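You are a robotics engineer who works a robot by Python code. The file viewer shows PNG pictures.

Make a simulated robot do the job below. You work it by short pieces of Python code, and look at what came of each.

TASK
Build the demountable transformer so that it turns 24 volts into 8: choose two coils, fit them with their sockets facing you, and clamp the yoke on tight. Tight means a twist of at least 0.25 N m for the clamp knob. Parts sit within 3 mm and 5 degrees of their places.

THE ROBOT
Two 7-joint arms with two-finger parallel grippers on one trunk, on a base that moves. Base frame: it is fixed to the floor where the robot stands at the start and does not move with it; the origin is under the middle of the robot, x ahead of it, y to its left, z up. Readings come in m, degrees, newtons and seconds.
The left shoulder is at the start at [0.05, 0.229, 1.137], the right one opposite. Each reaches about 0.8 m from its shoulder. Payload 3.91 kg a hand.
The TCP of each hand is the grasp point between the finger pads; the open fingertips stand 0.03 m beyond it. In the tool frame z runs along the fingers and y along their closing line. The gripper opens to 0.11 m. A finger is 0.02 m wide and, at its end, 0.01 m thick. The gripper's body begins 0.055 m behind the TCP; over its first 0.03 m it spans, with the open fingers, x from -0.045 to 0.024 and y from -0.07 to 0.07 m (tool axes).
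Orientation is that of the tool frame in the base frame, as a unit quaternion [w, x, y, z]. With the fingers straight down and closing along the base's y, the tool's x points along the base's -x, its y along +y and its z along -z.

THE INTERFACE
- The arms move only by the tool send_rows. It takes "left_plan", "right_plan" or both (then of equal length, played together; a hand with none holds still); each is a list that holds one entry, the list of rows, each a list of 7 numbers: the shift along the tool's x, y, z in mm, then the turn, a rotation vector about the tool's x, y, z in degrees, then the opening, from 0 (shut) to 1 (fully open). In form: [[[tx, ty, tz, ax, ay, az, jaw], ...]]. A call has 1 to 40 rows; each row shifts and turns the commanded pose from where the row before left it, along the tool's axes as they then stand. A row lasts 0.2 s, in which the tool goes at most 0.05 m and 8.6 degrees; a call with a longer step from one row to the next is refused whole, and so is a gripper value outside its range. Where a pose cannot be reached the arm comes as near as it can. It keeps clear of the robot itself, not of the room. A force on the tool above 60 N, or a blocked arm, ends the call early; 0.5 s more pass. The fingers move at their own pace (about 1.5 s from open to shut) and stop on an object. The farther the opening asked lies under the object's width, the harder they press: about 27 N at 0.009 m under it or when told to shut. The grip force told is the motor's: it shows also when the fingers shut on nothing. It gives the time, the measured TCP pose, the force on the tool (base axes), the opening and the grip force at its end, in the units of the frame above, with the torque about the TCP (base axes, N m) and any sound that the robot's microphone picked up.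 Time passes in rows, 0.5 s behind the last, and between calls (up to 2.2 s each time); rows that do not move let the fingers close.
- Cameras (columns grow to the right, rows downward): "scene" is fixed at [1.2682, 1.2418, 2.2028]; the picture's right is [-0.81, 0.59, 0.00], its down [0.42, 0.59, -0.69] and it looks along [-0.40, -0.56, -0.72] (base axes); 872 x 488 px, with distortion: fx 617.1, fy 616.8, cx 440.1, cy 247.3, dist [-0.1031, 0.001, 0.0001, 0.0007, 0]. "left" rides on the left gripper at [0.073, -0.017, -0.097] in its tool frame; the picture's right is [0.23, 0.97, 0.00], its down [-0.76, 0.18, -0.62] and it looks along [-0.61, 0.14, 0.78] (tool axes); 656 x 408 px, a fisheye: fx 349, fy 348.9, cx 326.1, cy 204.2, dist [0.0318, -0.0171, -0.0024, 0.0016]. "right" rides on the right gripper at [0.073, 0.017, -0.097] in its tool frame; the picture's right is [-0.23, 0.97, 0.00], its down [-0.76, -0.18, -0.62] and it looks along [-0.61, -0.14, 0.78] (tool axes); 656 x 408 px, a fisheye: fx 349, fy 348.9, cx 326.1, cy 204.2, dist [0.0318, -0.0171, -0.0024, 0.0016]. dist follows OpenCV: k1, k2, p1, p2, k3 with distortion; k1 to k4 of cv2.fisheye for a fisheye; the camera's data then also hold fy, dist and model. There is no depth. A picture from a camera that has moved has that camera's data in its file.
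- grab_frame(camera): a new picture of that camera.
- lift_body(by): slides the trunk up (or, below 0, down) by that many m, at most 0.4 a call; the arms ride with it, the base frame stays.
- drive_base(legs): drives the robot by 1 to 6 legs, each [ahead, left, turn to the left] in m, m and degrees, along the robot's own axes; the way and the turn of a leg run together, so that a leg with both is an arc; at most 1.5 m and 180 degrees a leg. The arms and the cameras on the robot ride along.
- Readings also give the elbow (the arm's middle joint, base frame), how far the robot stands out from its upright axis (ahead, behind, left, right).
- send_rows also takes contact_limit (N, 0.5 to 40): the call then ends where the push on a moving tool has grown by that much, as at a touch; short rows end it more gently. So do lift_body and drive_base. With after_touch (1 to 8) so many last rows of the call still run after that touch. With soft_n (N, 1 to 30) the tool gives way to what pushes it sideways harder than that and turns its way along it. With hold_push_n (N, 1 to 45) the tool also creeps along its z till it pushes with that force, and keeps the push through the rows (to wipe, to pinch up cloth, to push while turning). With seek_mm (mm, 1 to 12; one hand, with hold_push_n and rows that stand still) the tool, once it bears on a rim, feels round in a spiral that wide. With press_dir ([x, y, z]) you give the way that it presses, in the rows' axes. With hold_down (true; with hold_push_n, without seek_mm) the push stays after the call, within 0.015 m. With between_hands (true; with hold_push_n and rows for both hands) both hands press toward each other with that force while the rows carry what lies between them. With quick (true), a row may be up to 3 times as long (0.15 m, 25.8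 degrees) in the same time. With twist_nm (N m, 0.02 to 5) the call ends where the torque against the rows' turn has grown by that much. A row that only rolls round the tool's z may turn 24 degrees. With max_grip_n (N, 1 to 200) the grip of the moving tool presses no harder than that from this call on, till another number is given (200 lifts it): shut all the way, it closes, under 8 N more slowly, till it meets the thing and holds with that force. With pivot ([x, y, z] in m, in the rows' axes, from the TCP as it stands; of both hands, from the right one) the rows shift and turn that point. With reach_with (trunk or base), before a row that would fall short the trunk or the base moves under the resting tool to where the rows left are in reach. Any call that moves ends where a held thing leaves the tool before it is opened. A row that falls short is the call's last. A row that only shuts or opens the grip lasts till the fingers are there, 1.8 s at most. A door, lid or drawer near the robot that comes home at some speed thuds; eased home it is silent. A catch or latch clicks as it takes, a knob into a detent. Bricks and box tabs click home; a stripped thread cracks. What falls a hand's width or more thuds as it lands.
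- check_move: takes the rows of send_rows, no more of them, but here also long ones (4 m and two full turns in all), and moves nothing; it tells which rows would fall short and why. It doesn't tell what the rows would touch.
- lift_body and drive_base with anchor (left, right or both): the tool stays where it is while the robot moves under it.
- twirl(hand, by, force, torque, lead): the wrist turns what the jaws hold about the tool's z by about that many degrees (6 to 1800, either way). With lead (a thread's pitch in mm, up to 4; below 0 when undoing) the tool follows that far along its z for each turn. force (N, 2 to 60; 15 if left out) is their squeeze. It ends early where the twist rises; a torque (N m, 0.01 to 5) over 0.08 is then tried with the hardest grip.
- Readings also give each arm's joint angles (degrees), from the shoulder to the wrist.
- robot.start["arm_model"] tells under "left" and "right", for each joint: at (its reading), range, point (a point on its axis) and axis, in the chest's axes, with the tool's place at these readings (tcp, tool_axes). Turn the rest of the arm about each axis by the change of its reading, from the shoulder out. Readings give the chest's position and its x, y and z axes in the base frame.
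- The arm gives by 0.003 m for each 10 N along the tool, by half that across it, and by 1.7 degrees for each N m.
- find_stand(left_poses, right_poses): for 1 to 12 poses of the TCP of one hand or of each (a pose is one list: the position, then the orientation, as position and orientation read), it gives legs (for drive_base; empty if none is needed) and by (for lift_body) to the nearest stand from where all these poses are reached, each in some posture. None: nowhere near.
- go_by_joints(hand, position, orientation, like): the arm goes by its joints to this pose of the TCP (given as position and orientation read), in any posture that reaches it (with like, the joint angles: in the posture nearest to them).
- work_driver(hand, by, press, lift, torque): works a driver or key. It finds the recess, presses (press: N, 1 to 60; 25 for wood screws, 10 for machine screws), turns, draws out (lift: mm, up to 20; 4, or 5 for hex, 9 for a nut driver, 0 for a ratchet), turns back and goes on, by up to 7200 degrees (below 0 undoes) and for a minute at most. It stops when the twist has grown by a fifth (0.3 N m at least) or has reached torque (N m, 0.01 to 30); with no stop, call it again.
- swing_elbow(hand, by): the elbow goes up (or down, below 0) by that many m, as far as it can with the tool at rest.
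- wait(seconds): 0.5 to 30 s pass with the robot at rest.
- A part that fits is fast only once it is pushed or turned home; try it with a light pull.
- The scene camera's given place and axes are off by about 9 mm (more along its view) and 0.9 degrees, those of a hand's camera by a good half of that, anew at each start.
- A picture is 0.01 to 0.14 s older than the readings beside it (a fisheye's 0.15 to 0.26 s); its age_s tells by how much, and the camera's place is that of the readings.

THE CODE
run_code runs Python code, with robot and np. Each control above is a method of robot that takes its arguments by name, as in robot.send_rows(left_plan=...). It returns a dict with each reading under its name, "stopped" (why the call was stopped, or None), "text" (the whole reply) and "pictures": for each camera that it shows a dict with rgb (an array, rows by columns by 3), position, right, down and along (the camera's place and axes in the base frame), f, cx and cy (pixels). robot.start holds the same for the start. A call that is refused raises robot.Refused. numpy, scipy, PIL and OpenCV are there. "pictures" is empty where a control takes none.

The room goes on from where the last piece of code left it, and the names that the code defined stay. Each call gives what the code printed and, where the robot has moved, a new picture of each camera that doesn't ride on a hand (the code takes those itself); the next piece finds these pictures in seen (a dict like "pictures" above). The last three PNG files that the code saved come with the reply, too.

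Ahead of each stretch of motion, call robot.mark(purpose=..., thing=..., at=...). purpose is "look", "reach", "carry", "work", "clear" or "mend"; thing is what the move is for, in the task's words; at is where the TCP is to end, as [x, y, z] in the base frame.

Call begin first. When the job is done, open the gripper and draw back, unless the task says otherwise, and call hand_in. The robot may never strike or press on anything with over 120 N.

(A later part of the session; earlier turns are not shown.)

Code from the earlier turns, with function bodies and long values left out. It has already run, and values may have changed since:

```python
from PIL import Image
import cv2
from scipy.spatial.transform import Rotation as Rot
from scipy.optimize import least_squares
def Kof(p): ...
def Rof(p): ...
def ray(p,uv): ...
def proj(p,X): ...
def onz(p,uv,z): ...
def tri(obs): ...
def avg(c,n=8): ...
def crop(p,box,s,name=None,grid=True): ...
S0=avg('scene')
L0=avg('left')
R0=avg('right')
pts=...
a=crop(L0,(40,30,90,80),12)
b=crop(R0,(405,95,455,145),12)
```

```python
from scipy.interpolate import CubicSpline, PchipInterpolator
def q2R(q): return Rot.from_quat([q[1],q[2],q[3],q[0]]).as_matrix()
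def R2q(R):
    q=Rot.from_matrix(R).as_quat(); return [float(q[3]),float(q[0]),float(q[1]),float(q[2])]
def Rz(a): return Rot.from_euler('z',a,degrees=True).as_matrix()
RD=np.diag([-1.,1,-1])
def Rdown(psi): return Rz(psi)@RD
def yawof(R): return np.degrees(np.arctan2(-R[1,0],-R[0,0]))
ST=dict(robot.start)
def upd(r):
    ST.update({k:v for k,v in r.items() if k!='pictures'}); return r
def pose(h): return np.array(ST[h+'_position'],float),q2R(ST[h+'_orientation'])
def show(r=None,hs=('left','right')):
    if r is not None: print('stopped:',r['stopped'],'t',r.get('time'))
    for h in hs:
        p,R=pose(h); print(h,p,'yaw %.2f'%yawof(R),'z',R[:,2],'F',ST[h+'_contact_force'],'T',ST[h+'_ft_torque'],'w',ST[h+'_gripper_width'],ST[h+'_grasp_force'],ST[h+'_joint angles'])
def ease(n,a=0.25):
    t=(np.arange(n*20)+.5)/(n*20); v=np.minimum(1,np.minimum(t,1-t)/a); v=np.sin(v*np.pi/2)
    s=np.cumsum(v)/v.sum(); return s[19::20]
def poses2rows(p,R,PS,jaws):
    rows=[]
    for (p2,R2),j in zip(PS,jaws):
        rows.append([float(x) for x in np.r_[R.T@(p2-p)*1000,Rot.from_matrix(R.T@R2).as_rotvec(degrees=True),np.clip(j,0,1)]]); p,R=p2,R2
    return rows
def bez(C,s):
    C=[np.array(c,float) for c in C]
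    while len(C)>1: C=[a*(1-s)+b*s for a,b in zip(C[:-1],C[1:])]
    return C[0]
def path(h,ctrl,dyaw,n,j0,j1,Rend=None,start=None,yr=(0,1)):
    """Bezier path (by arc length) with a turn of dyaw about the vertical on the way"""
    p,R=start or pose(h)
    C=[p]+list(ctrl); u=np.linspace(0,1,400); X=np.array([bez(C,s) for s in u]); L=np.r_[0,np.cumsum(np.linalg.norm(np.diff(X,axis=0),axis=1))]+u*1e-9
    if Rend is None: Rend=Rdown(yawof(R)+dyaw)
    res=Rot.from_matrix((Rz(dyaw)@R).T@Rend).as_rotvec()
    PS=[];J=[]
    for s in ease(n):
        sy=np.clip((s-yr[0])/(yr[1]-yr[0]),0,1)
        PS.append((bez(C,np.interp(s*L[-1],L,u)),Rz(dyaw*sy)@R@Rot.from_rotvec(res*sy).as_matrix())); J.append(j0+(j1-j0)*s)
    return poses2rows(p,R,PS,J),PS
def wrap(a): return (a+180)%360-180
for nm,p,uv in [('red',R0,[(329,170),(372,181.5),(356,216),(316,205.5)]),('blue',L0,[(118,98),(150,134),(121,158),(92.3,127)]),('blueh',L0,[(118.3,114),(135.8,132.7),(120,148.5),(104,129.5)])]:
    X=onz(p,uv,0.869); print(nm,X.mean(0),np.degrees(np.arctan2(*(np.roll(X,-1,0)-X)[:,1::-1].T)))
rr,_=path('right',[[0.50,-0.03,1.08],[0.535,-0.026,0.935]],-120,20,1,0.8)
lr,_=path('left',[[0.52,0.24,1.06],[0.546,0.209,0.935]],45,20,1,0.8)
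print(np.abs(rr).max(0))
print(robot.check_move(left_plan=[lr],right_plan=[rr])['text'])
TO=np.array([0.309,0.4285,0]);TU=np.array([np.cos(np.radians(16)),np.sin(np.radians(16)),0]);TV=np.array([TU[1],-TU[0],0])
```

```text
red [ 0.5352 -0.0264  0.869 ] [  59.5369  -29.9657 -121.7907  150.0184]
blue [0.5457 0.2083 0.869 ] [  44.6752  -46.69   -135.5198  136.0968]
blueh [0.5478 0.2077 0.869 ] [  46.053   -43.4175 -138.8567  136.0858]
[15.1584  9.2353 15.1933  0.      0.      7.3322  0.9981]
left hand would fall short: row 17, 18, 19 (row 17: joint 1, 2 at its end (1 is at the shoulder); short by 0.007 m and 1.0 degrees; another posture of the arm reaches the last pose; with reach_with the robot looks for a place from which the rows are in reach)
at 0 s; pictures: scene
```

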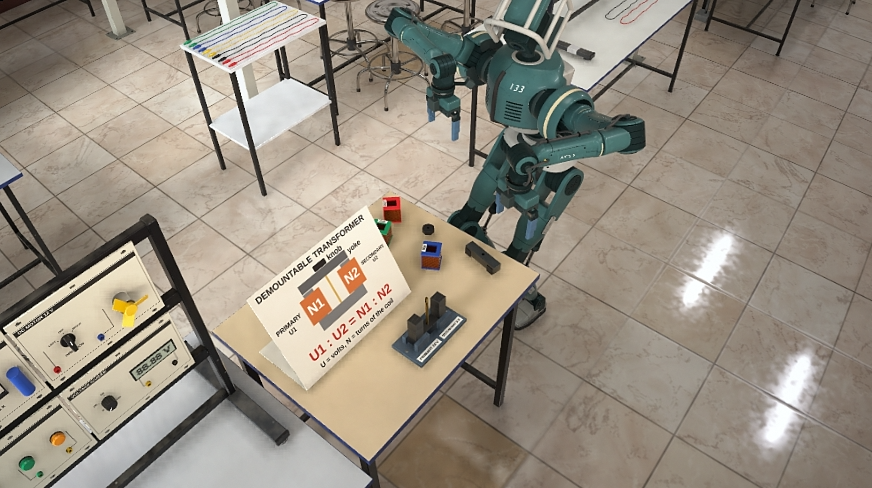

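```python
AM=robot.start['arm_model']
def fk(h,q,full=False):
    m=AM[h]; R=np.eye(3); t=np.zeros(3); pts=[]
    for i in range(7):
        a=np.array(m['axis'][i]); a=a/np.linalg.norm(a); c=np.array(m['point'][i]); pts.append(R@c+t)
        Ri=cv2.Rodrigues(a*np.radians(q[i]-m['at'][i]))[0]
        t=R@(c-Ri@c)+t; R=R@Ri
    p=R@np.array(m['tcp'])+t; Rt=R@np.array(m['tool_axes']).T
    return (p,Rt,np.array(pts)) if full else (p,Rt)
def ik(h,p,R,q0,w=1e-5):
    lo,hi=np.array(AM[h]['range']).T
    def f(q):
        a,B=fk(h,q); return np.r_[a-p,0.2*cv2.Rodrigues(R.T@B)[0].ravel(),w*(q-q0)]
    s=least_squares(f,np.clip(q0,lo+.1,hi-.1),bounds=(lo,hi)); return s.x,np.linalg.norm(s.fun[:6])
def sols(h,p,R,n=30,seed=0):
    rg=np.random.default_rng(seed); lo,hi=np.array(AM[h]['range']).T; out=[]
    for i in range(n):
        q,e=ik(h,p,R,rg.uniform(lo,hi))
        if e<1e-3: out.append((min((q-lo).min(),(hi-q).min()),q.round(0),fk(h,q,True)[2][3].round(3)))
    out.sort(key=lambda x:-x[0]); return out
ch=np.array([0,0,1.138])
for s in sols('left',np.array([0.546,0.209,0.875])-ch,Rdown(45),40): print(s)
print()
for s in sols('right',np.array([0.535,-0.026,0.875])-ch,Rdown(-120),30): print(s)
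print(robot.find_stand(left_poses=[[0.546,0.209,0.875]+R2q(Rdown(45))],right_poses=[[0.535,-0.026,0.875]+R2q(Rdown(-120))])['text'])
```

```text
(np.float64(40.02173974437105), array([  92.,   34., -107.,   77.,  -85.,   75.,  -93.]), array([0.317, 0.388, 0.003]))
(np.float64(37.082446618106516), array([  89.,   35., -101.,   77.,   92.,  -78.,   87.]), array([ 0.315,  0.391, -0.011]))
(np.float64(31.92935459905057), array([ 82.,  36., -91.,  77., -95.,  83., -93.]), array([ 0.311,  0.393, -0.035]))
(np.float64(28.440566123119368), array([ 78.,  35., -85.,  77.,  81., -87.,  87.]), array([ 0.309,  0.393, -0.052]))
(np.float64(28.0501553785096), array([  99.,   32., -119.,   77.,  -76.,   68.,  -94.]), array([0.321, 0.378, 0.033]))
(np.float64(25.93200463105036), array([ 100.,   31., -121.,   77.,  105.,  -67.,   85.]), array([0.321, 0.375, 0.038]))
(np.float64(21.7936574252671), array([  70.,   34.,  -72.,   77., -107.,   93.,  -95.]), array([ 0.304,  0.387, -0.084]))
(np.float64(21.141305899923836), array([ 70.,  34., -70.,  77.,  72., -94.,  85.]), array([ 0.303,  0.386, -0.087]))
(np.float64(11.684322921836724), array([  59.,   29.,  -52.,   77.,   58., -103.,   80.]), array([ 0.296,  0.365, -0.132]))
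(np.float64(10.065269687737953), array([  58.,   28.,  -49.,   77.,   56., -105.,   79.]), array([ 0.295,  0.36 , -0.139]))
(np.float64(6.909047408095148), array([  55.,   25.,  -42.,   77., -130.,  108., -103.]), array([ 0.292,  0.348, -0.154]))
(np.float64(5.4881732823324825), array([  53.,   24.,  -39.,   77.,   47., -110.,   75.]), array([ 0.291,  0.342, -0.16 ]))
(np.float64(4.73279791338561), array([  53.,   23.,  -38.,   77., -134.,  110., -105.]), array([ 0.29 ,  0.338, -0.164]))
(np.float64(0.6837624460813281), array([  48.,  -22.,   27.,   77.,  142.,  114., -156.]), array([ 0.279,  0.12 , -0.179]))
(np.float64(0.37451306078068214), array([  49.,  -23.,   28.,   77.,  141.,  113., -156.]), array([ 0.279,  0.118, -0.178]))
(np.float64(0.0013080274950141302), array([  49.,   17.,  -27.,   77.,   35., -115.,   69.]), array([ 0.286,  0.31 , -0.185]))
(np.float64(0.00087379455239045), array([  49.,   17.,  -27.,   77.,   35., -115.,   69.]), array([ 0.286,  0.31 , -0.185]))
(np.float64(0.0008280384896863779), array([  49.,   17.,  -27.,   77.,   35., -115.,   69.]), array([ 0.286,  0.31 , -0.185]))
(np.float64(6.681279506892679e-05), array([  49.,   17.,  -27.,   77.,   35., -115.,   69.]), array([ 0.286,  0.31 , -0.185]))
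(np.float64(1.6050805157874493e-05), array([ 113.,   20., -147.,   77.,  130.,  -53.,   77.]), array([0.328, 0.326, 0.098]))

(np.float64(31.90878904148385), array([  91.,    9., -107.,   67.,  -82.,   75.,   -3.]), array([ 0.359, -0.258,  0.002]))
(np.float64(31.421100804724148), array([  93.,    8., -110.,   67.,  -79.,   73.,   -3.]), array([ 0.359, -0.256,  0.009]))
(np.float64(4.441973146567037), array([  56.,   -1.,  -42.,   67., -145.,  111.,  -18.]), array([ 0.314, -0.208, -0.163]))
(np.float64(0.0038422055224600626), array([ 111.,   -6., -147.,   67.,  -37.,   53.,  -18.]), array([ 0.343, -0.186,  0.094]))
(np.float64(0.00036454991622747457), array([  50.,   -9.,  -27.,   67.,   16., -115.,  152.]), array([ 0.294, -0.169, -0.182]))
(np.float64(4.861275687062516e-05), array([  50.,   -9.,  -27.,   67.,   16., -115.,  152.]), array([ 0.294, -0.169, -0.182]))
(np.float64(1.7911361283040605e-10), array([  67.,    7.,  -65.,   67.,   60., -100.,  172.]), array([ 0.338, -0.25 , -0.114]))
legs: [[0.075, 0.0, 0.0]]
by: 0.0
at 0 s; pictures: scene
```

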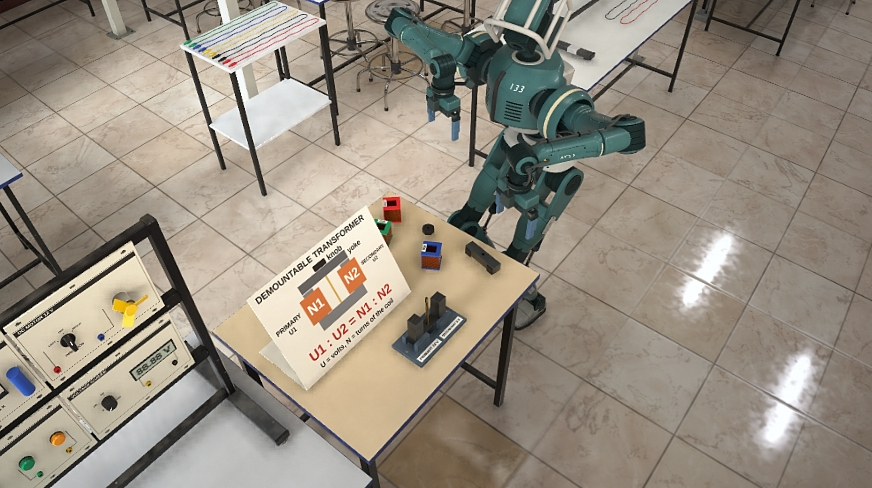

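```python
q0=np.array(ST['left_joint angles'])
for tgt,seed in [([0.546,0.209,0.98],[105,34,-107,77,95,-75,87]),([0.52,0.23,1.02],[110,40,-107,85,105,-85,87]),([0.52,0.23,1.02],[95,40,-80,85,85,-100,87])]:
    q1,e=ik('left',np.array(tgt)-ch,Rdown(45),np.array(seed,float)); print(tgt,q1,e)
    for s in np.linspace(0,1,9):
        p,R,pp=fk('left',q0+(q1-q0)*s,True); print('  ',p+ch,R[:,2],pp[3]+ch)
# at the front, robot frame
for vr in [-0.27,-0.32]:
  ur=0.36
  print('vr',vr)
  for h,nm,X,psi,seed in [('left','sec',[0.663,0.397,0.915],-90,[100,20,-107,77,95,-75,-30]),('left','sec hi',[0.663,0.397,1.03],-90,[100,20,-107,77,95,-75,-30]),
     ('right','pri',[0.756,0.424,0.915],90,[100,20,-107,77,-80,75,140]),('right','pri hi',[0.756,0.424,1.03],90,[100,20,-107,77,-80,75,140]),
     ('right','yoke',[0.421,0.292,0.845],0,[100,20,-107,77,-80,75,-100]),('right','knob',[0.483,0.095,0.84],0,[100,20,-107,77,-80,75,-100])]:
    d=np.array(X)-TO; pr=np.array([d@TV-vr,d@TU-ur,X[2]])
    q,e=ik(h,pr-ch,Rdown(psi),np.array(seed,float)); print(h,nm,pr,q.round(0),round(e,4))
```

```text
[0.546, 0.209, 0.98] [ 104.9601   34.7803 -108.2513   78.5757  103.992   -83.2594   86.0055] 3.1370103832735464e-07
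   [0.4232 0.4155 1.0884] [-0.0005  0.0012 -1.    ] [0.1333 0.4945 1.276 ]
   [0.3942 0.482  1.0645] [ 0.0502 -0.1131 -0.9923] [0.085  0.5212 1.2374]
   [0.3797 0.504  1.015 ] [ 0.0828 -0.2603 -0.962 ] [0.0642 0.5361 1.1825]
   [0.3905 0.4815 0.9607] [ 0.0812 -0.4044 -0.911 ] [0.0752 0.5384 1.1266]
   [0.4216 0.4244 0.9219] [ 0.0347 -0.5054 -0.8622] [0.1145 0.5282 1.0852]
   [0.459  0.35   0.9077] [-0.0422 -0.5274 -0.8486] [0.1717 0.5065 1.0698]
   [0.4917 0.2785 0.9155] [-0.1057 -0.4483 -0.8876] [0.2325 0.4749 1.0862]
   [0.5187 0.2278 0.9392] [-0.1018 -0.2657 -0.9587] [0.282  0.4354 1.1324]
   [0.546 0.209 0.98 ] [ 0.  0. -1.] [0.3081 0.3902 1.2004]
[0.52, 0.23, 1.02] [ 110.7638   40.5386 -108.2295   85.3799  105.9575  -87.0433   86.9154] 6.398602241666455e-08
   [0.4232 0.4155 1.0884] [-0.0005  0.0012 -1.    ] [0.1333 0.4945 1.276 ]
   [0.3925 0.4775 1.0705] [ 0.0477 -0.1036 -0.9935] [0.0842 0.5199 1.2414]
   [0.3767 0.4975 1.0288] [ 0.0797 -0.2449 -0.9663] [0.0619 0.5349 1.1905]
   [0.3856 0.4766 0.9829] [ 0.0805 -0.3855 -0.9192] [0.0705 0.5389 1.1381]
   [0.414  0.4242 0.9517] [ 0.0395 -0.4846 -0.8739] [0.1068 0.5319 1.0996]
   [0.4482 0.3561 0.9432] [-0.0302 -0.5071 -0.8614] [0.1605 0.5147 1.0866]
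   [0.4773 0.2908 0.9548] [-0.0882 -0.4316 -0.8978] [0.2174 0.4885 1.1045]
   [0.4997 0.2451 0.9803] [-0.0861 -0.2561 -0.9628] [0.2626 0.455  1.1517]
   [0.52 0.23 1.02] [ 0. -0. -1.] [0.2841 0.416  1.2199]
[0.52, 0.23, 1.02] [  92.4006   41.6053  -80.5235   85.3733   90.9236 -101.1837   89.0085] 1.885146361562839e-07
   [0.4232 0.4155 1.0884] [-0.0005  0.0012 -1.    ] [0.1333 0.4945 1.276 ]
   [0.3938 0.4775 1.0753] [ 0.0372 -0.0685 -0.997 ] [0.0884 0.5192 1.2418]
   [0.3752 0.5045 1.0399] [ 0.0562 -0.1726 -0.9834] [0.0658 0.5343 1.1932]
   [0.3775 0.4966 0.9972] [ 0.0525 -0.2837 -0.9575] [0.0696 0.539  1.1413]
   [0.4001 0.4593 0.9632] [ 0.0215 -0.369  -0.9292] [0.0983 0.5332 1.0981]
   [0.4341 0.4024 0.9485] [-0.029  -0.3975 -0.9171] [0.1457 0.5174 1.0737]
   [0.4691 0.3378 0.9555] [-0.0731 -0.3472 -0.9349] [0.2018 0.4924 1.0743]
   [0.4981 0.2773 0.9807] [-0.0731 -0.2111 -0.9747] [0.255  0.4594 1.1014]
   [0.52 0.23 1.02] [ 0.  0. -1.] [0.2945 0.42   1.1515]
vr -0.27
left sec [ 0.3979 -0.0284  0.915 ] [ 90.  11. -96.  97.  89. -84.  -4.] 0.0
left sec hi [ 0.3979 -0.0284  1.03  ] [108.  11. -95.  95. 107. -87.  -7.] 0.0
right pri [0.3975 0.0684 0.915 ] [ 111.   -3. -119.   90.  -67.   62.  172.] 0.0
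right pri hi [0.3975 0.0684 1.03  ] [ 115.    2. -103.   89.  -64.   79.  171.] 0.0
right yoke [ 0.4321 -0.29    0.845 ] [  97.   58. -119.  106.  -92.   67. -132.] 0.0
right knob [ 0.6385 -0.2847  0.84  ] [  83.   19. -105.   29.  -78.   76. -171.] 0.0
vr -0.32
left sec [ 0.4479 -0.0284  0.915 ] [ 90.   9. -96.  86.  91. -84. -13.] 0.0
left sec hi [ 0.4479 -0.0284  1.03  ] [106.   9. -96.  84. 106. -89. -16.] 0.0
right pri [0.4475 0.0684 0.915 ] [  94.    1. -102.   79.  -83.   79.  167.] 0.0
right pri hi [0.4475 0.0684 1.03  ] [107.   1. -97.  77. -72.  87. 164.] 0.0
right yoke [ 0.4821 -0.29    0.845 ] [  95.   51. -116.   93.  -88.   68. -139.] 0.0
right knob [ 0.6885 -0.2847  0.84  ] [  81.   14.  -93.   19.  -90.   74. -172.] 0.0318
at 0 s; pictures: none, as the robot has not moved
```

```python
VIEWS={}
def snap(name,c,n=4):
    p=avg(c,n); p['cam']=c
    if c!='scene': p['tp'],p['tR']=pose(c); p['w']=ST[c+'_gripper_width']
    p['hands']={h:(pose(h),ST[h+'_gripper_width']) for h in ('left','right')}
    VIEWS[name]=p; return p
snap('S0','scene',8);snap('L0','left',8);snap('R0','right',8)
robot.mark(purpose='reach',thing='blue 600-turn coil',at=[0.546,0.209,0.872])
r=upd(robot.go_by_joints(hand='left',position=[0.52,0.23,1.02],orientation=R2q(Rdown(45)),like=[105,41,-100,85,102,-91,87]))
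print(r['text'])
p=snap('L1','left');crop(p,(0,0,656,408),2,'a.png')
p=snap('R1','right');crop(p,(0,0,656,408),2,'b.png')
for k,p in VIEWS.items():
    if p['cam']!='scene': print(k,p['tR'].T@(p['position']-p['tp']),Rot.from_matrix(p['tR'].T@Rof(p)).as_rotvec(degrees=True))
```

```text
time: 4.7
left_position: [0.5198, 0.2305, 1.0193]
left_orientation: [0.0, -0.383, 0.924, 0.0]
left_contact_force: [-0.5, -0.4, 0.3]
left_ft_torque: [0.02, 0.03, 0.01]
left_gripper_width: 0.1101
left_grasp_force: 0.0
left_joint angles: [102.6, 41.8, -96.0, 85.3, 99.2, -93.3, 88.3]
left_elbow: [0.287, 0.4188, 1.1908]
right_position: [0.3526, -0.0041, 1.1158]
right_orientation: [0.0, 0.0, 1.0, 0.0]
right_contact_force: [-0.7, 0.5, -0.6]
right_ft_torque: [-0.04, 0.01, 0.02]
right_gripper_width: 0.1098
right_grasp_force: 0.0
right_joint angles: [123.2, 17.1, -94.5, 102.6, -57.9, 88.8, -96.1]
right_elbow: [0.3044, -0.3004, 1.2984]
trunk travel left (down, up): [-0.357, 0.146]
robot x, y, heading: [-0.0021, -0.0048, -0.2]
stands out: [0.578, 0.295, 0.486, 0.353]
chest position: [0.0013, -0.0004, 1.1379]
chest axes: [[1.0, 0.0, 0.0], [0.0, 1.0, -0.0001], [0.0, 0.0001, 1.0]]
L0 [ 0.0734 -0.0176 -0.0961] [-32.5502 -25.9349  73.7643]
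R0 [ 0.0731  0.0157 -0.098 ] [-27.304  -34.4552  98.7421]
L1 [ 0.0747 -0.0168 -0.0975] [-32.4504 -25.8176  73.697 ]
R1 [ 0.0732  0.0158 -0.0979] [-27.2881 -34.4697  98.7254]
at 5 s; pictures: scene, a.png, b.png
```

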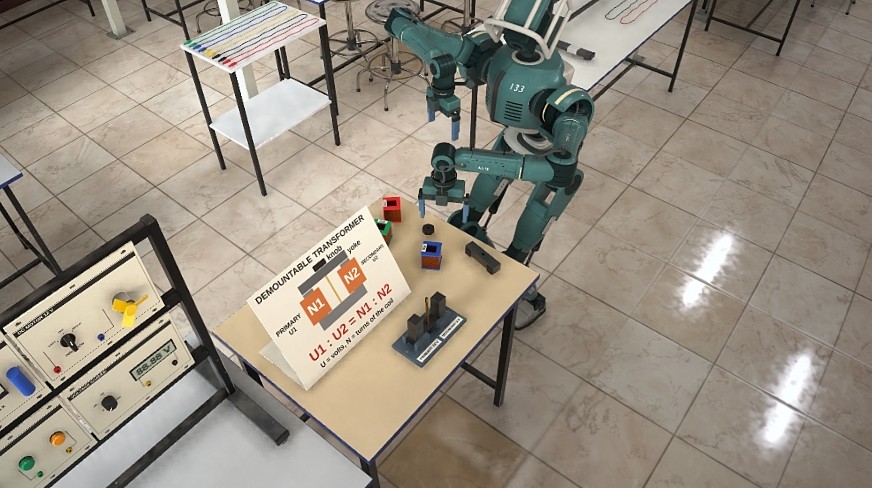

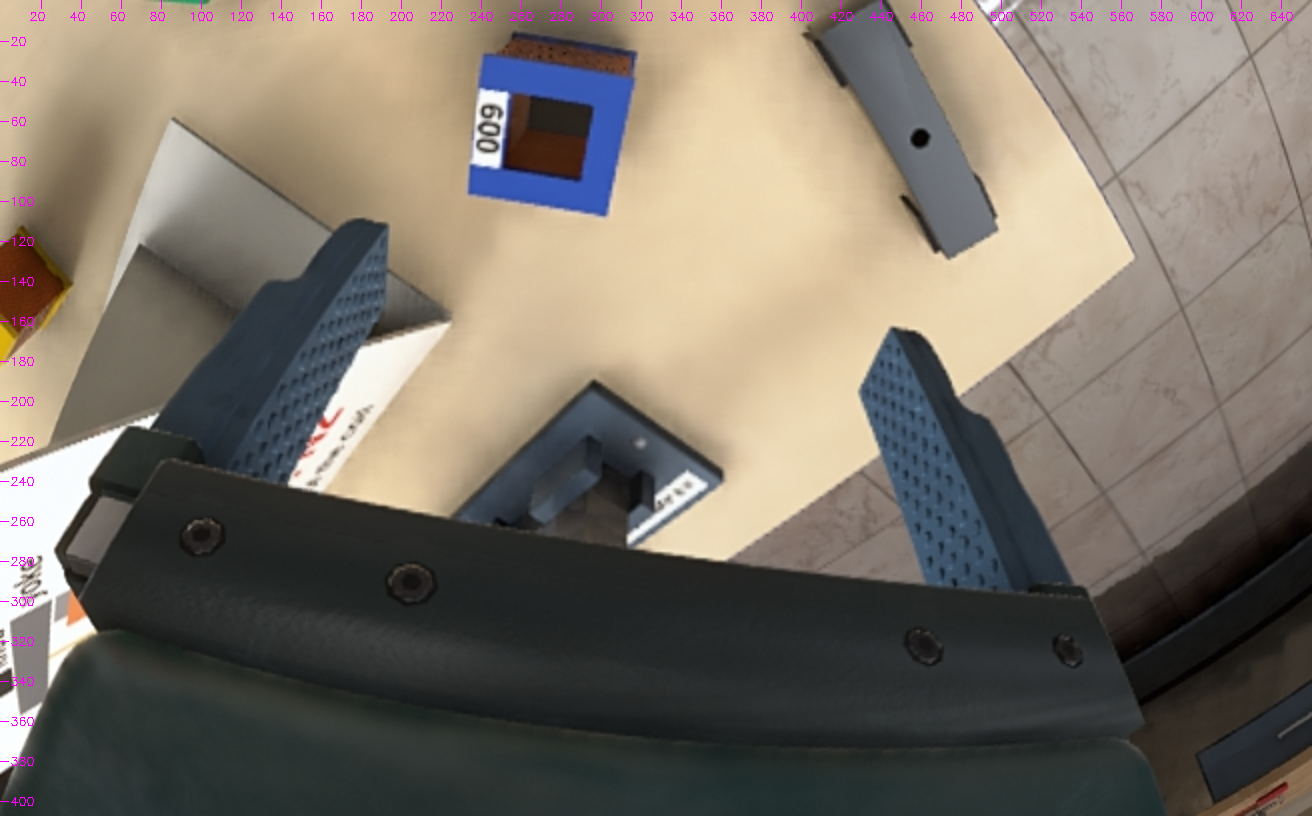

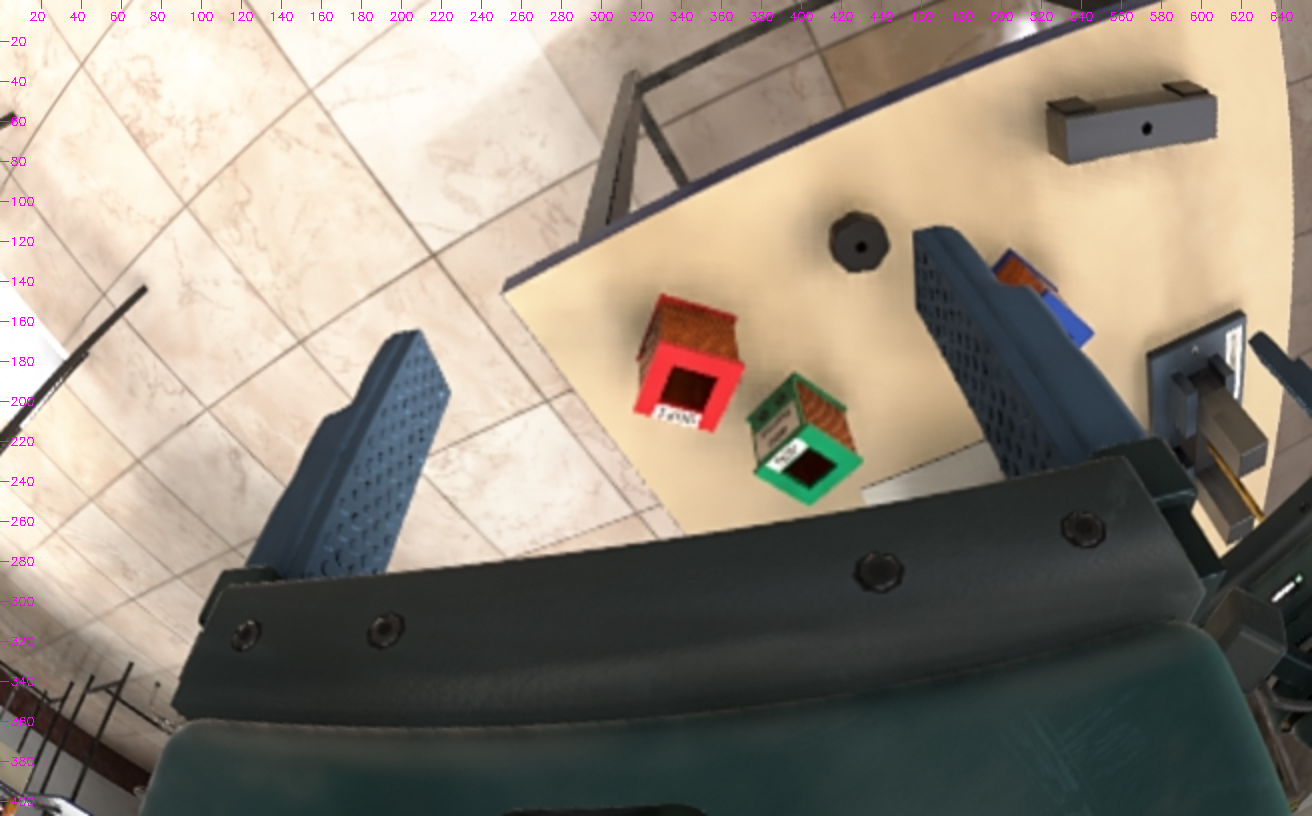

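```python
rr,_=path('right',[[0.50,-0.04,1.08],[0.535,-0.026,0.935]],-120,20,1,0.8)
lr,_=path('left',[[0.544,0.211,0.99],[0.546,0.209,0.935]],0,20,1,0.8)
t=robot.check_move(left_plan=[lr],right_plan=[rr])['text'];print(t)
if 'short' not in t or 'no row' in t.lower():
    robot.mark(purpose='reach',thing='red 1800-turn coil and blue 600-turn coil',at=[0.535,-0.026,0.872])
    r=upd(robot.send_rows(left_plan=[lr],right_plan=[rr]));show(r)
    p=snap('L2','left');crop(p,(0,0,656,408),2,'a.png')
    p=snap('R2','right');crop(p,(0,0,656,408),2,'b.png')
```

```text
every row is in reach
stopped: None t 9.1
left [0.5458 0.2097 0.9357] yaw 44.92 z [-0.0034  0.0029 -1.    ] F [-0.1, -0.3, 0.7] T [0.01, 0.01, 0.01] w 0.0894 0.0 [94.6, 35.9, -99.5, 78.6, 95.1, -84.3, 87.1]
right [ 0.5356 -0.0271  0.9348] yaw -120.25 z [-0.0027  0.0007 -1.    ] F [-0.5, -0.5, -0.2] T [-0.03, -0.06, 0.01] w 0.0875 0.1 [107.8, 5.5, -123.1, 68.6, -60.1, 69.5, -7.5]
at 9 s; pictures: scene, a.png, b.png
```

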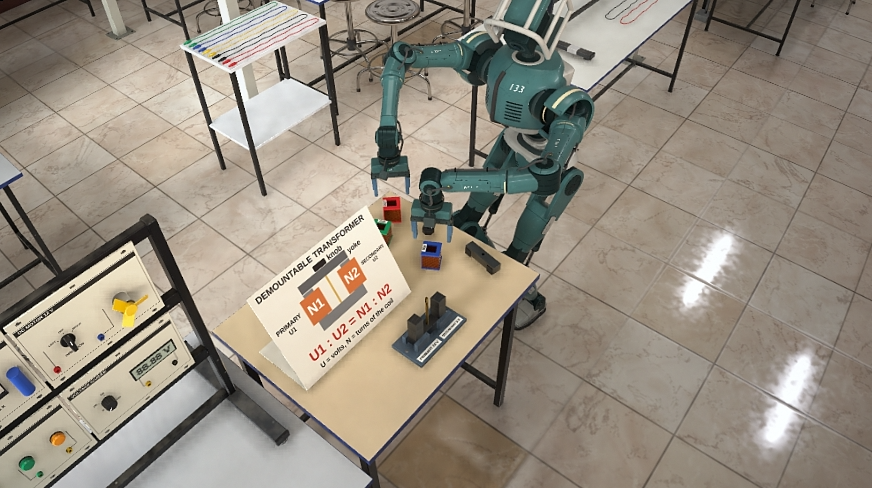

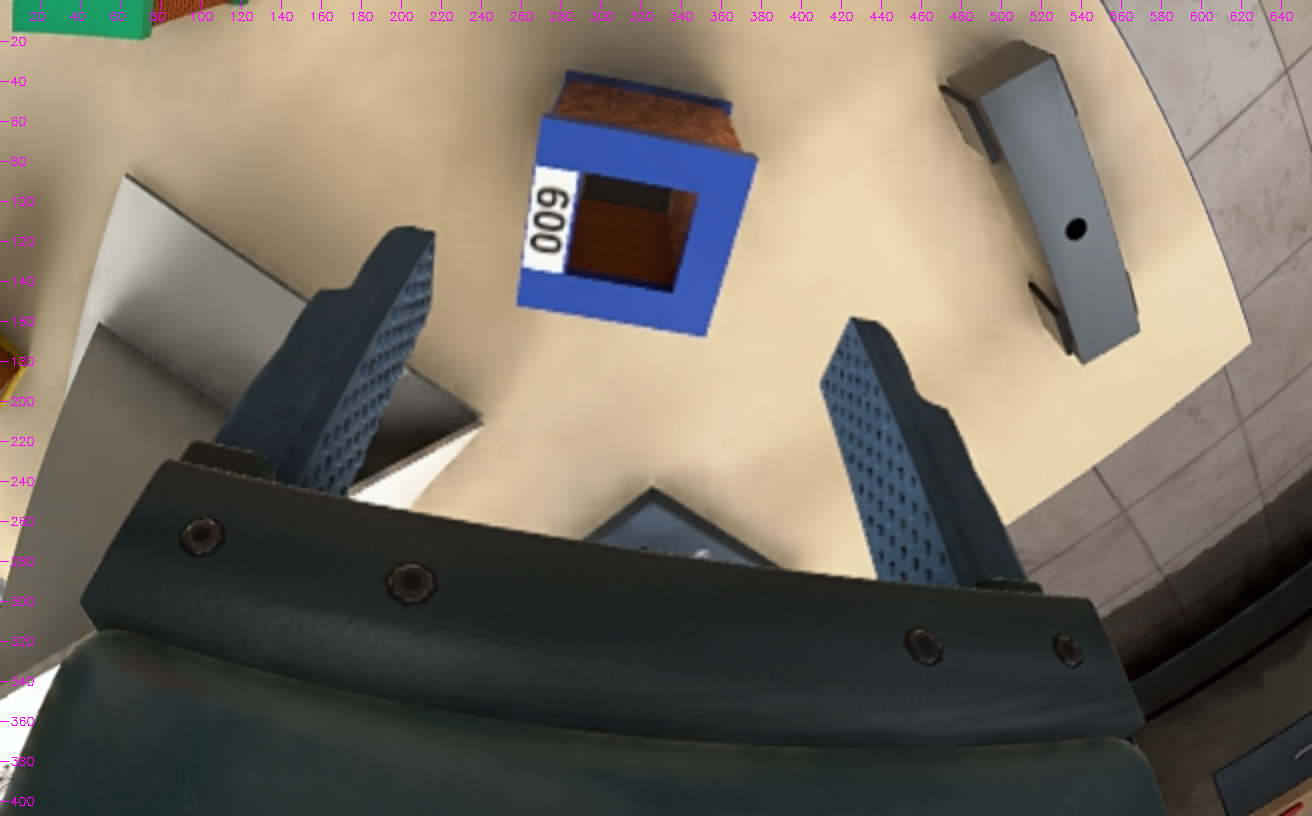

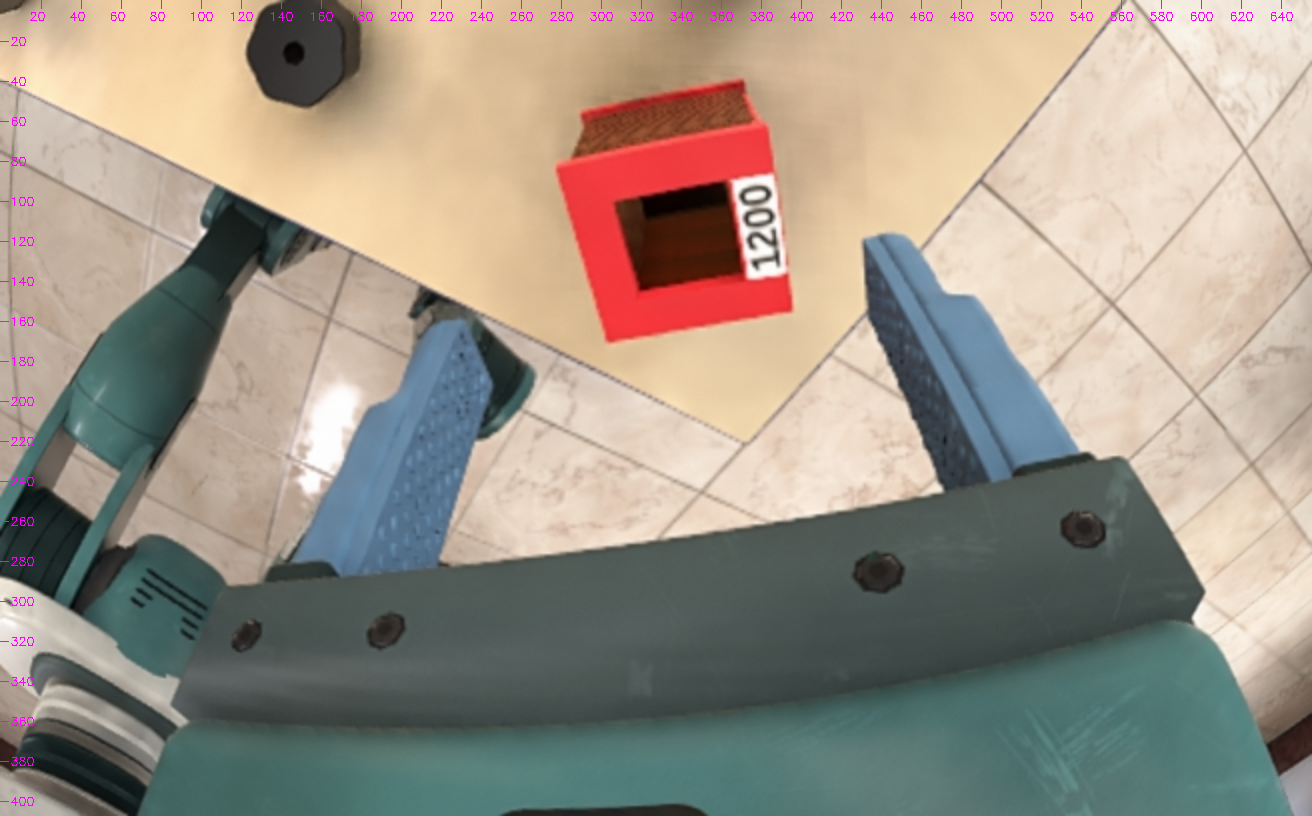

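```python
snap('S2','scene',8)
def rect(p,o,ex,ey,W,H,res):
    xs=(np.arange(W)-W/2)*res; ys=(np.arange(H)-H/2)*res
    X=np.array(o)+xs[None,:,None]*np.array(ex)+ys[:,None,None]*np.array(ey)
    uv=proj(p,X.reshape(-1,3)).reshape(H,W,2).astype(np.float32)
    return cv2.remap(p['rgb'],uv[...,0],uv[...,1],cv2.INTER_LANCZOS4)
f=Rz(-140)[:,0]; ex=np.cross([0,0,1],f); g=np.array([0.6195,0.042,0.869])
top=[rect(VIEWS[k],g+f*0.02,ex,f,400,260,0.00016) for k in ['R0','R1','L0']]
fr=[rect(VIEWS[k],g+f*0.028+[0,0,-0.02],ex,[0,0,-1],400,260,0.00016) for k in ['R0','R1']]+[rect(VIEWS['S0'],g+f*0.02,ex,f,400,260,0.00016)]
f=Rz(-30)[:,0]; ex=np.cross([0,0,1],f)
rd=[rect(VIEWS[k],np.array([0.535,-0.026,0.869])+f*0.02,ex,f,400,260,0.00016) for k in ['R0','R1','R2']]
Image.fromarray(np.vstack([np.hstack(top),np.hstack(fr),np.hstack(rd)])).save('a.png')
```

```text
at 9 s; pictures: a.png
```

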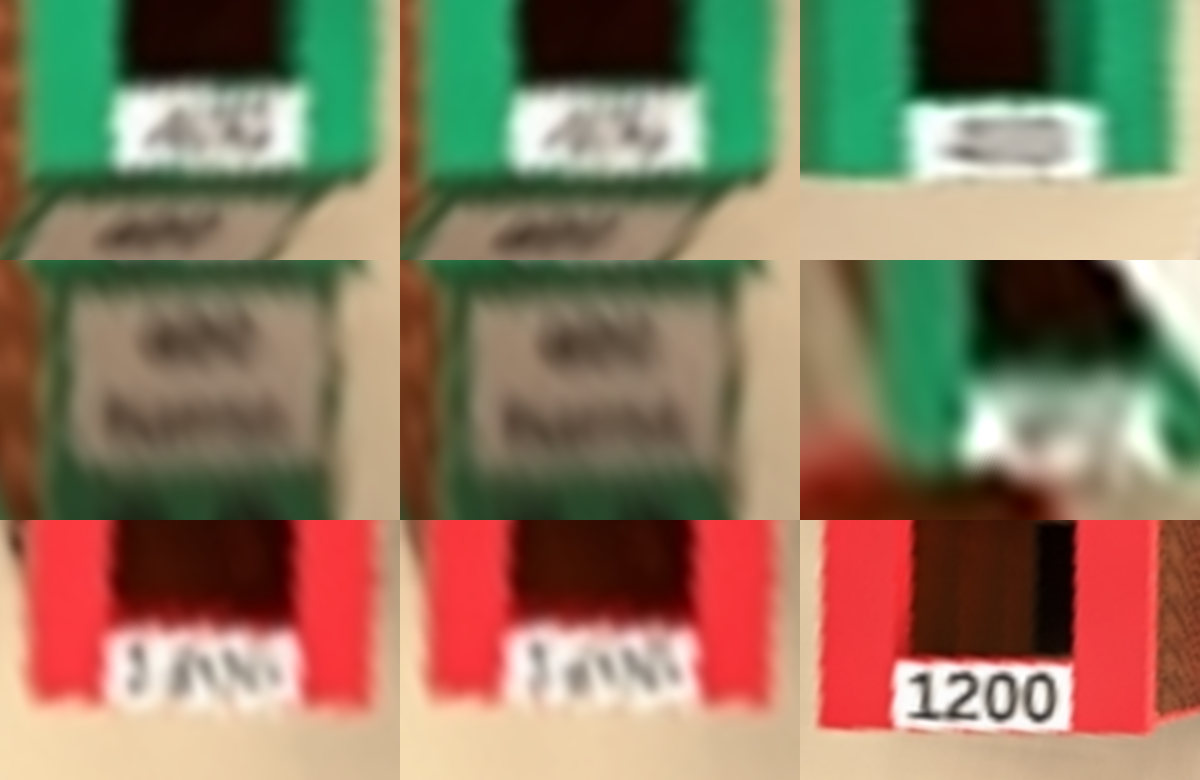

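```python
from scipy.ndimage import map_coordinates, gaussian_filter
from matplotlib.path import Path as MPath
```

```text
Traceback (most recent call last):
  File "code11", line 3, in <module>
    from matplotlib.path import Path as MPath
ModuleNotFoundError: No module named 'matplotlib'
at 9 s; pictures: none, as the robot has not moved
```

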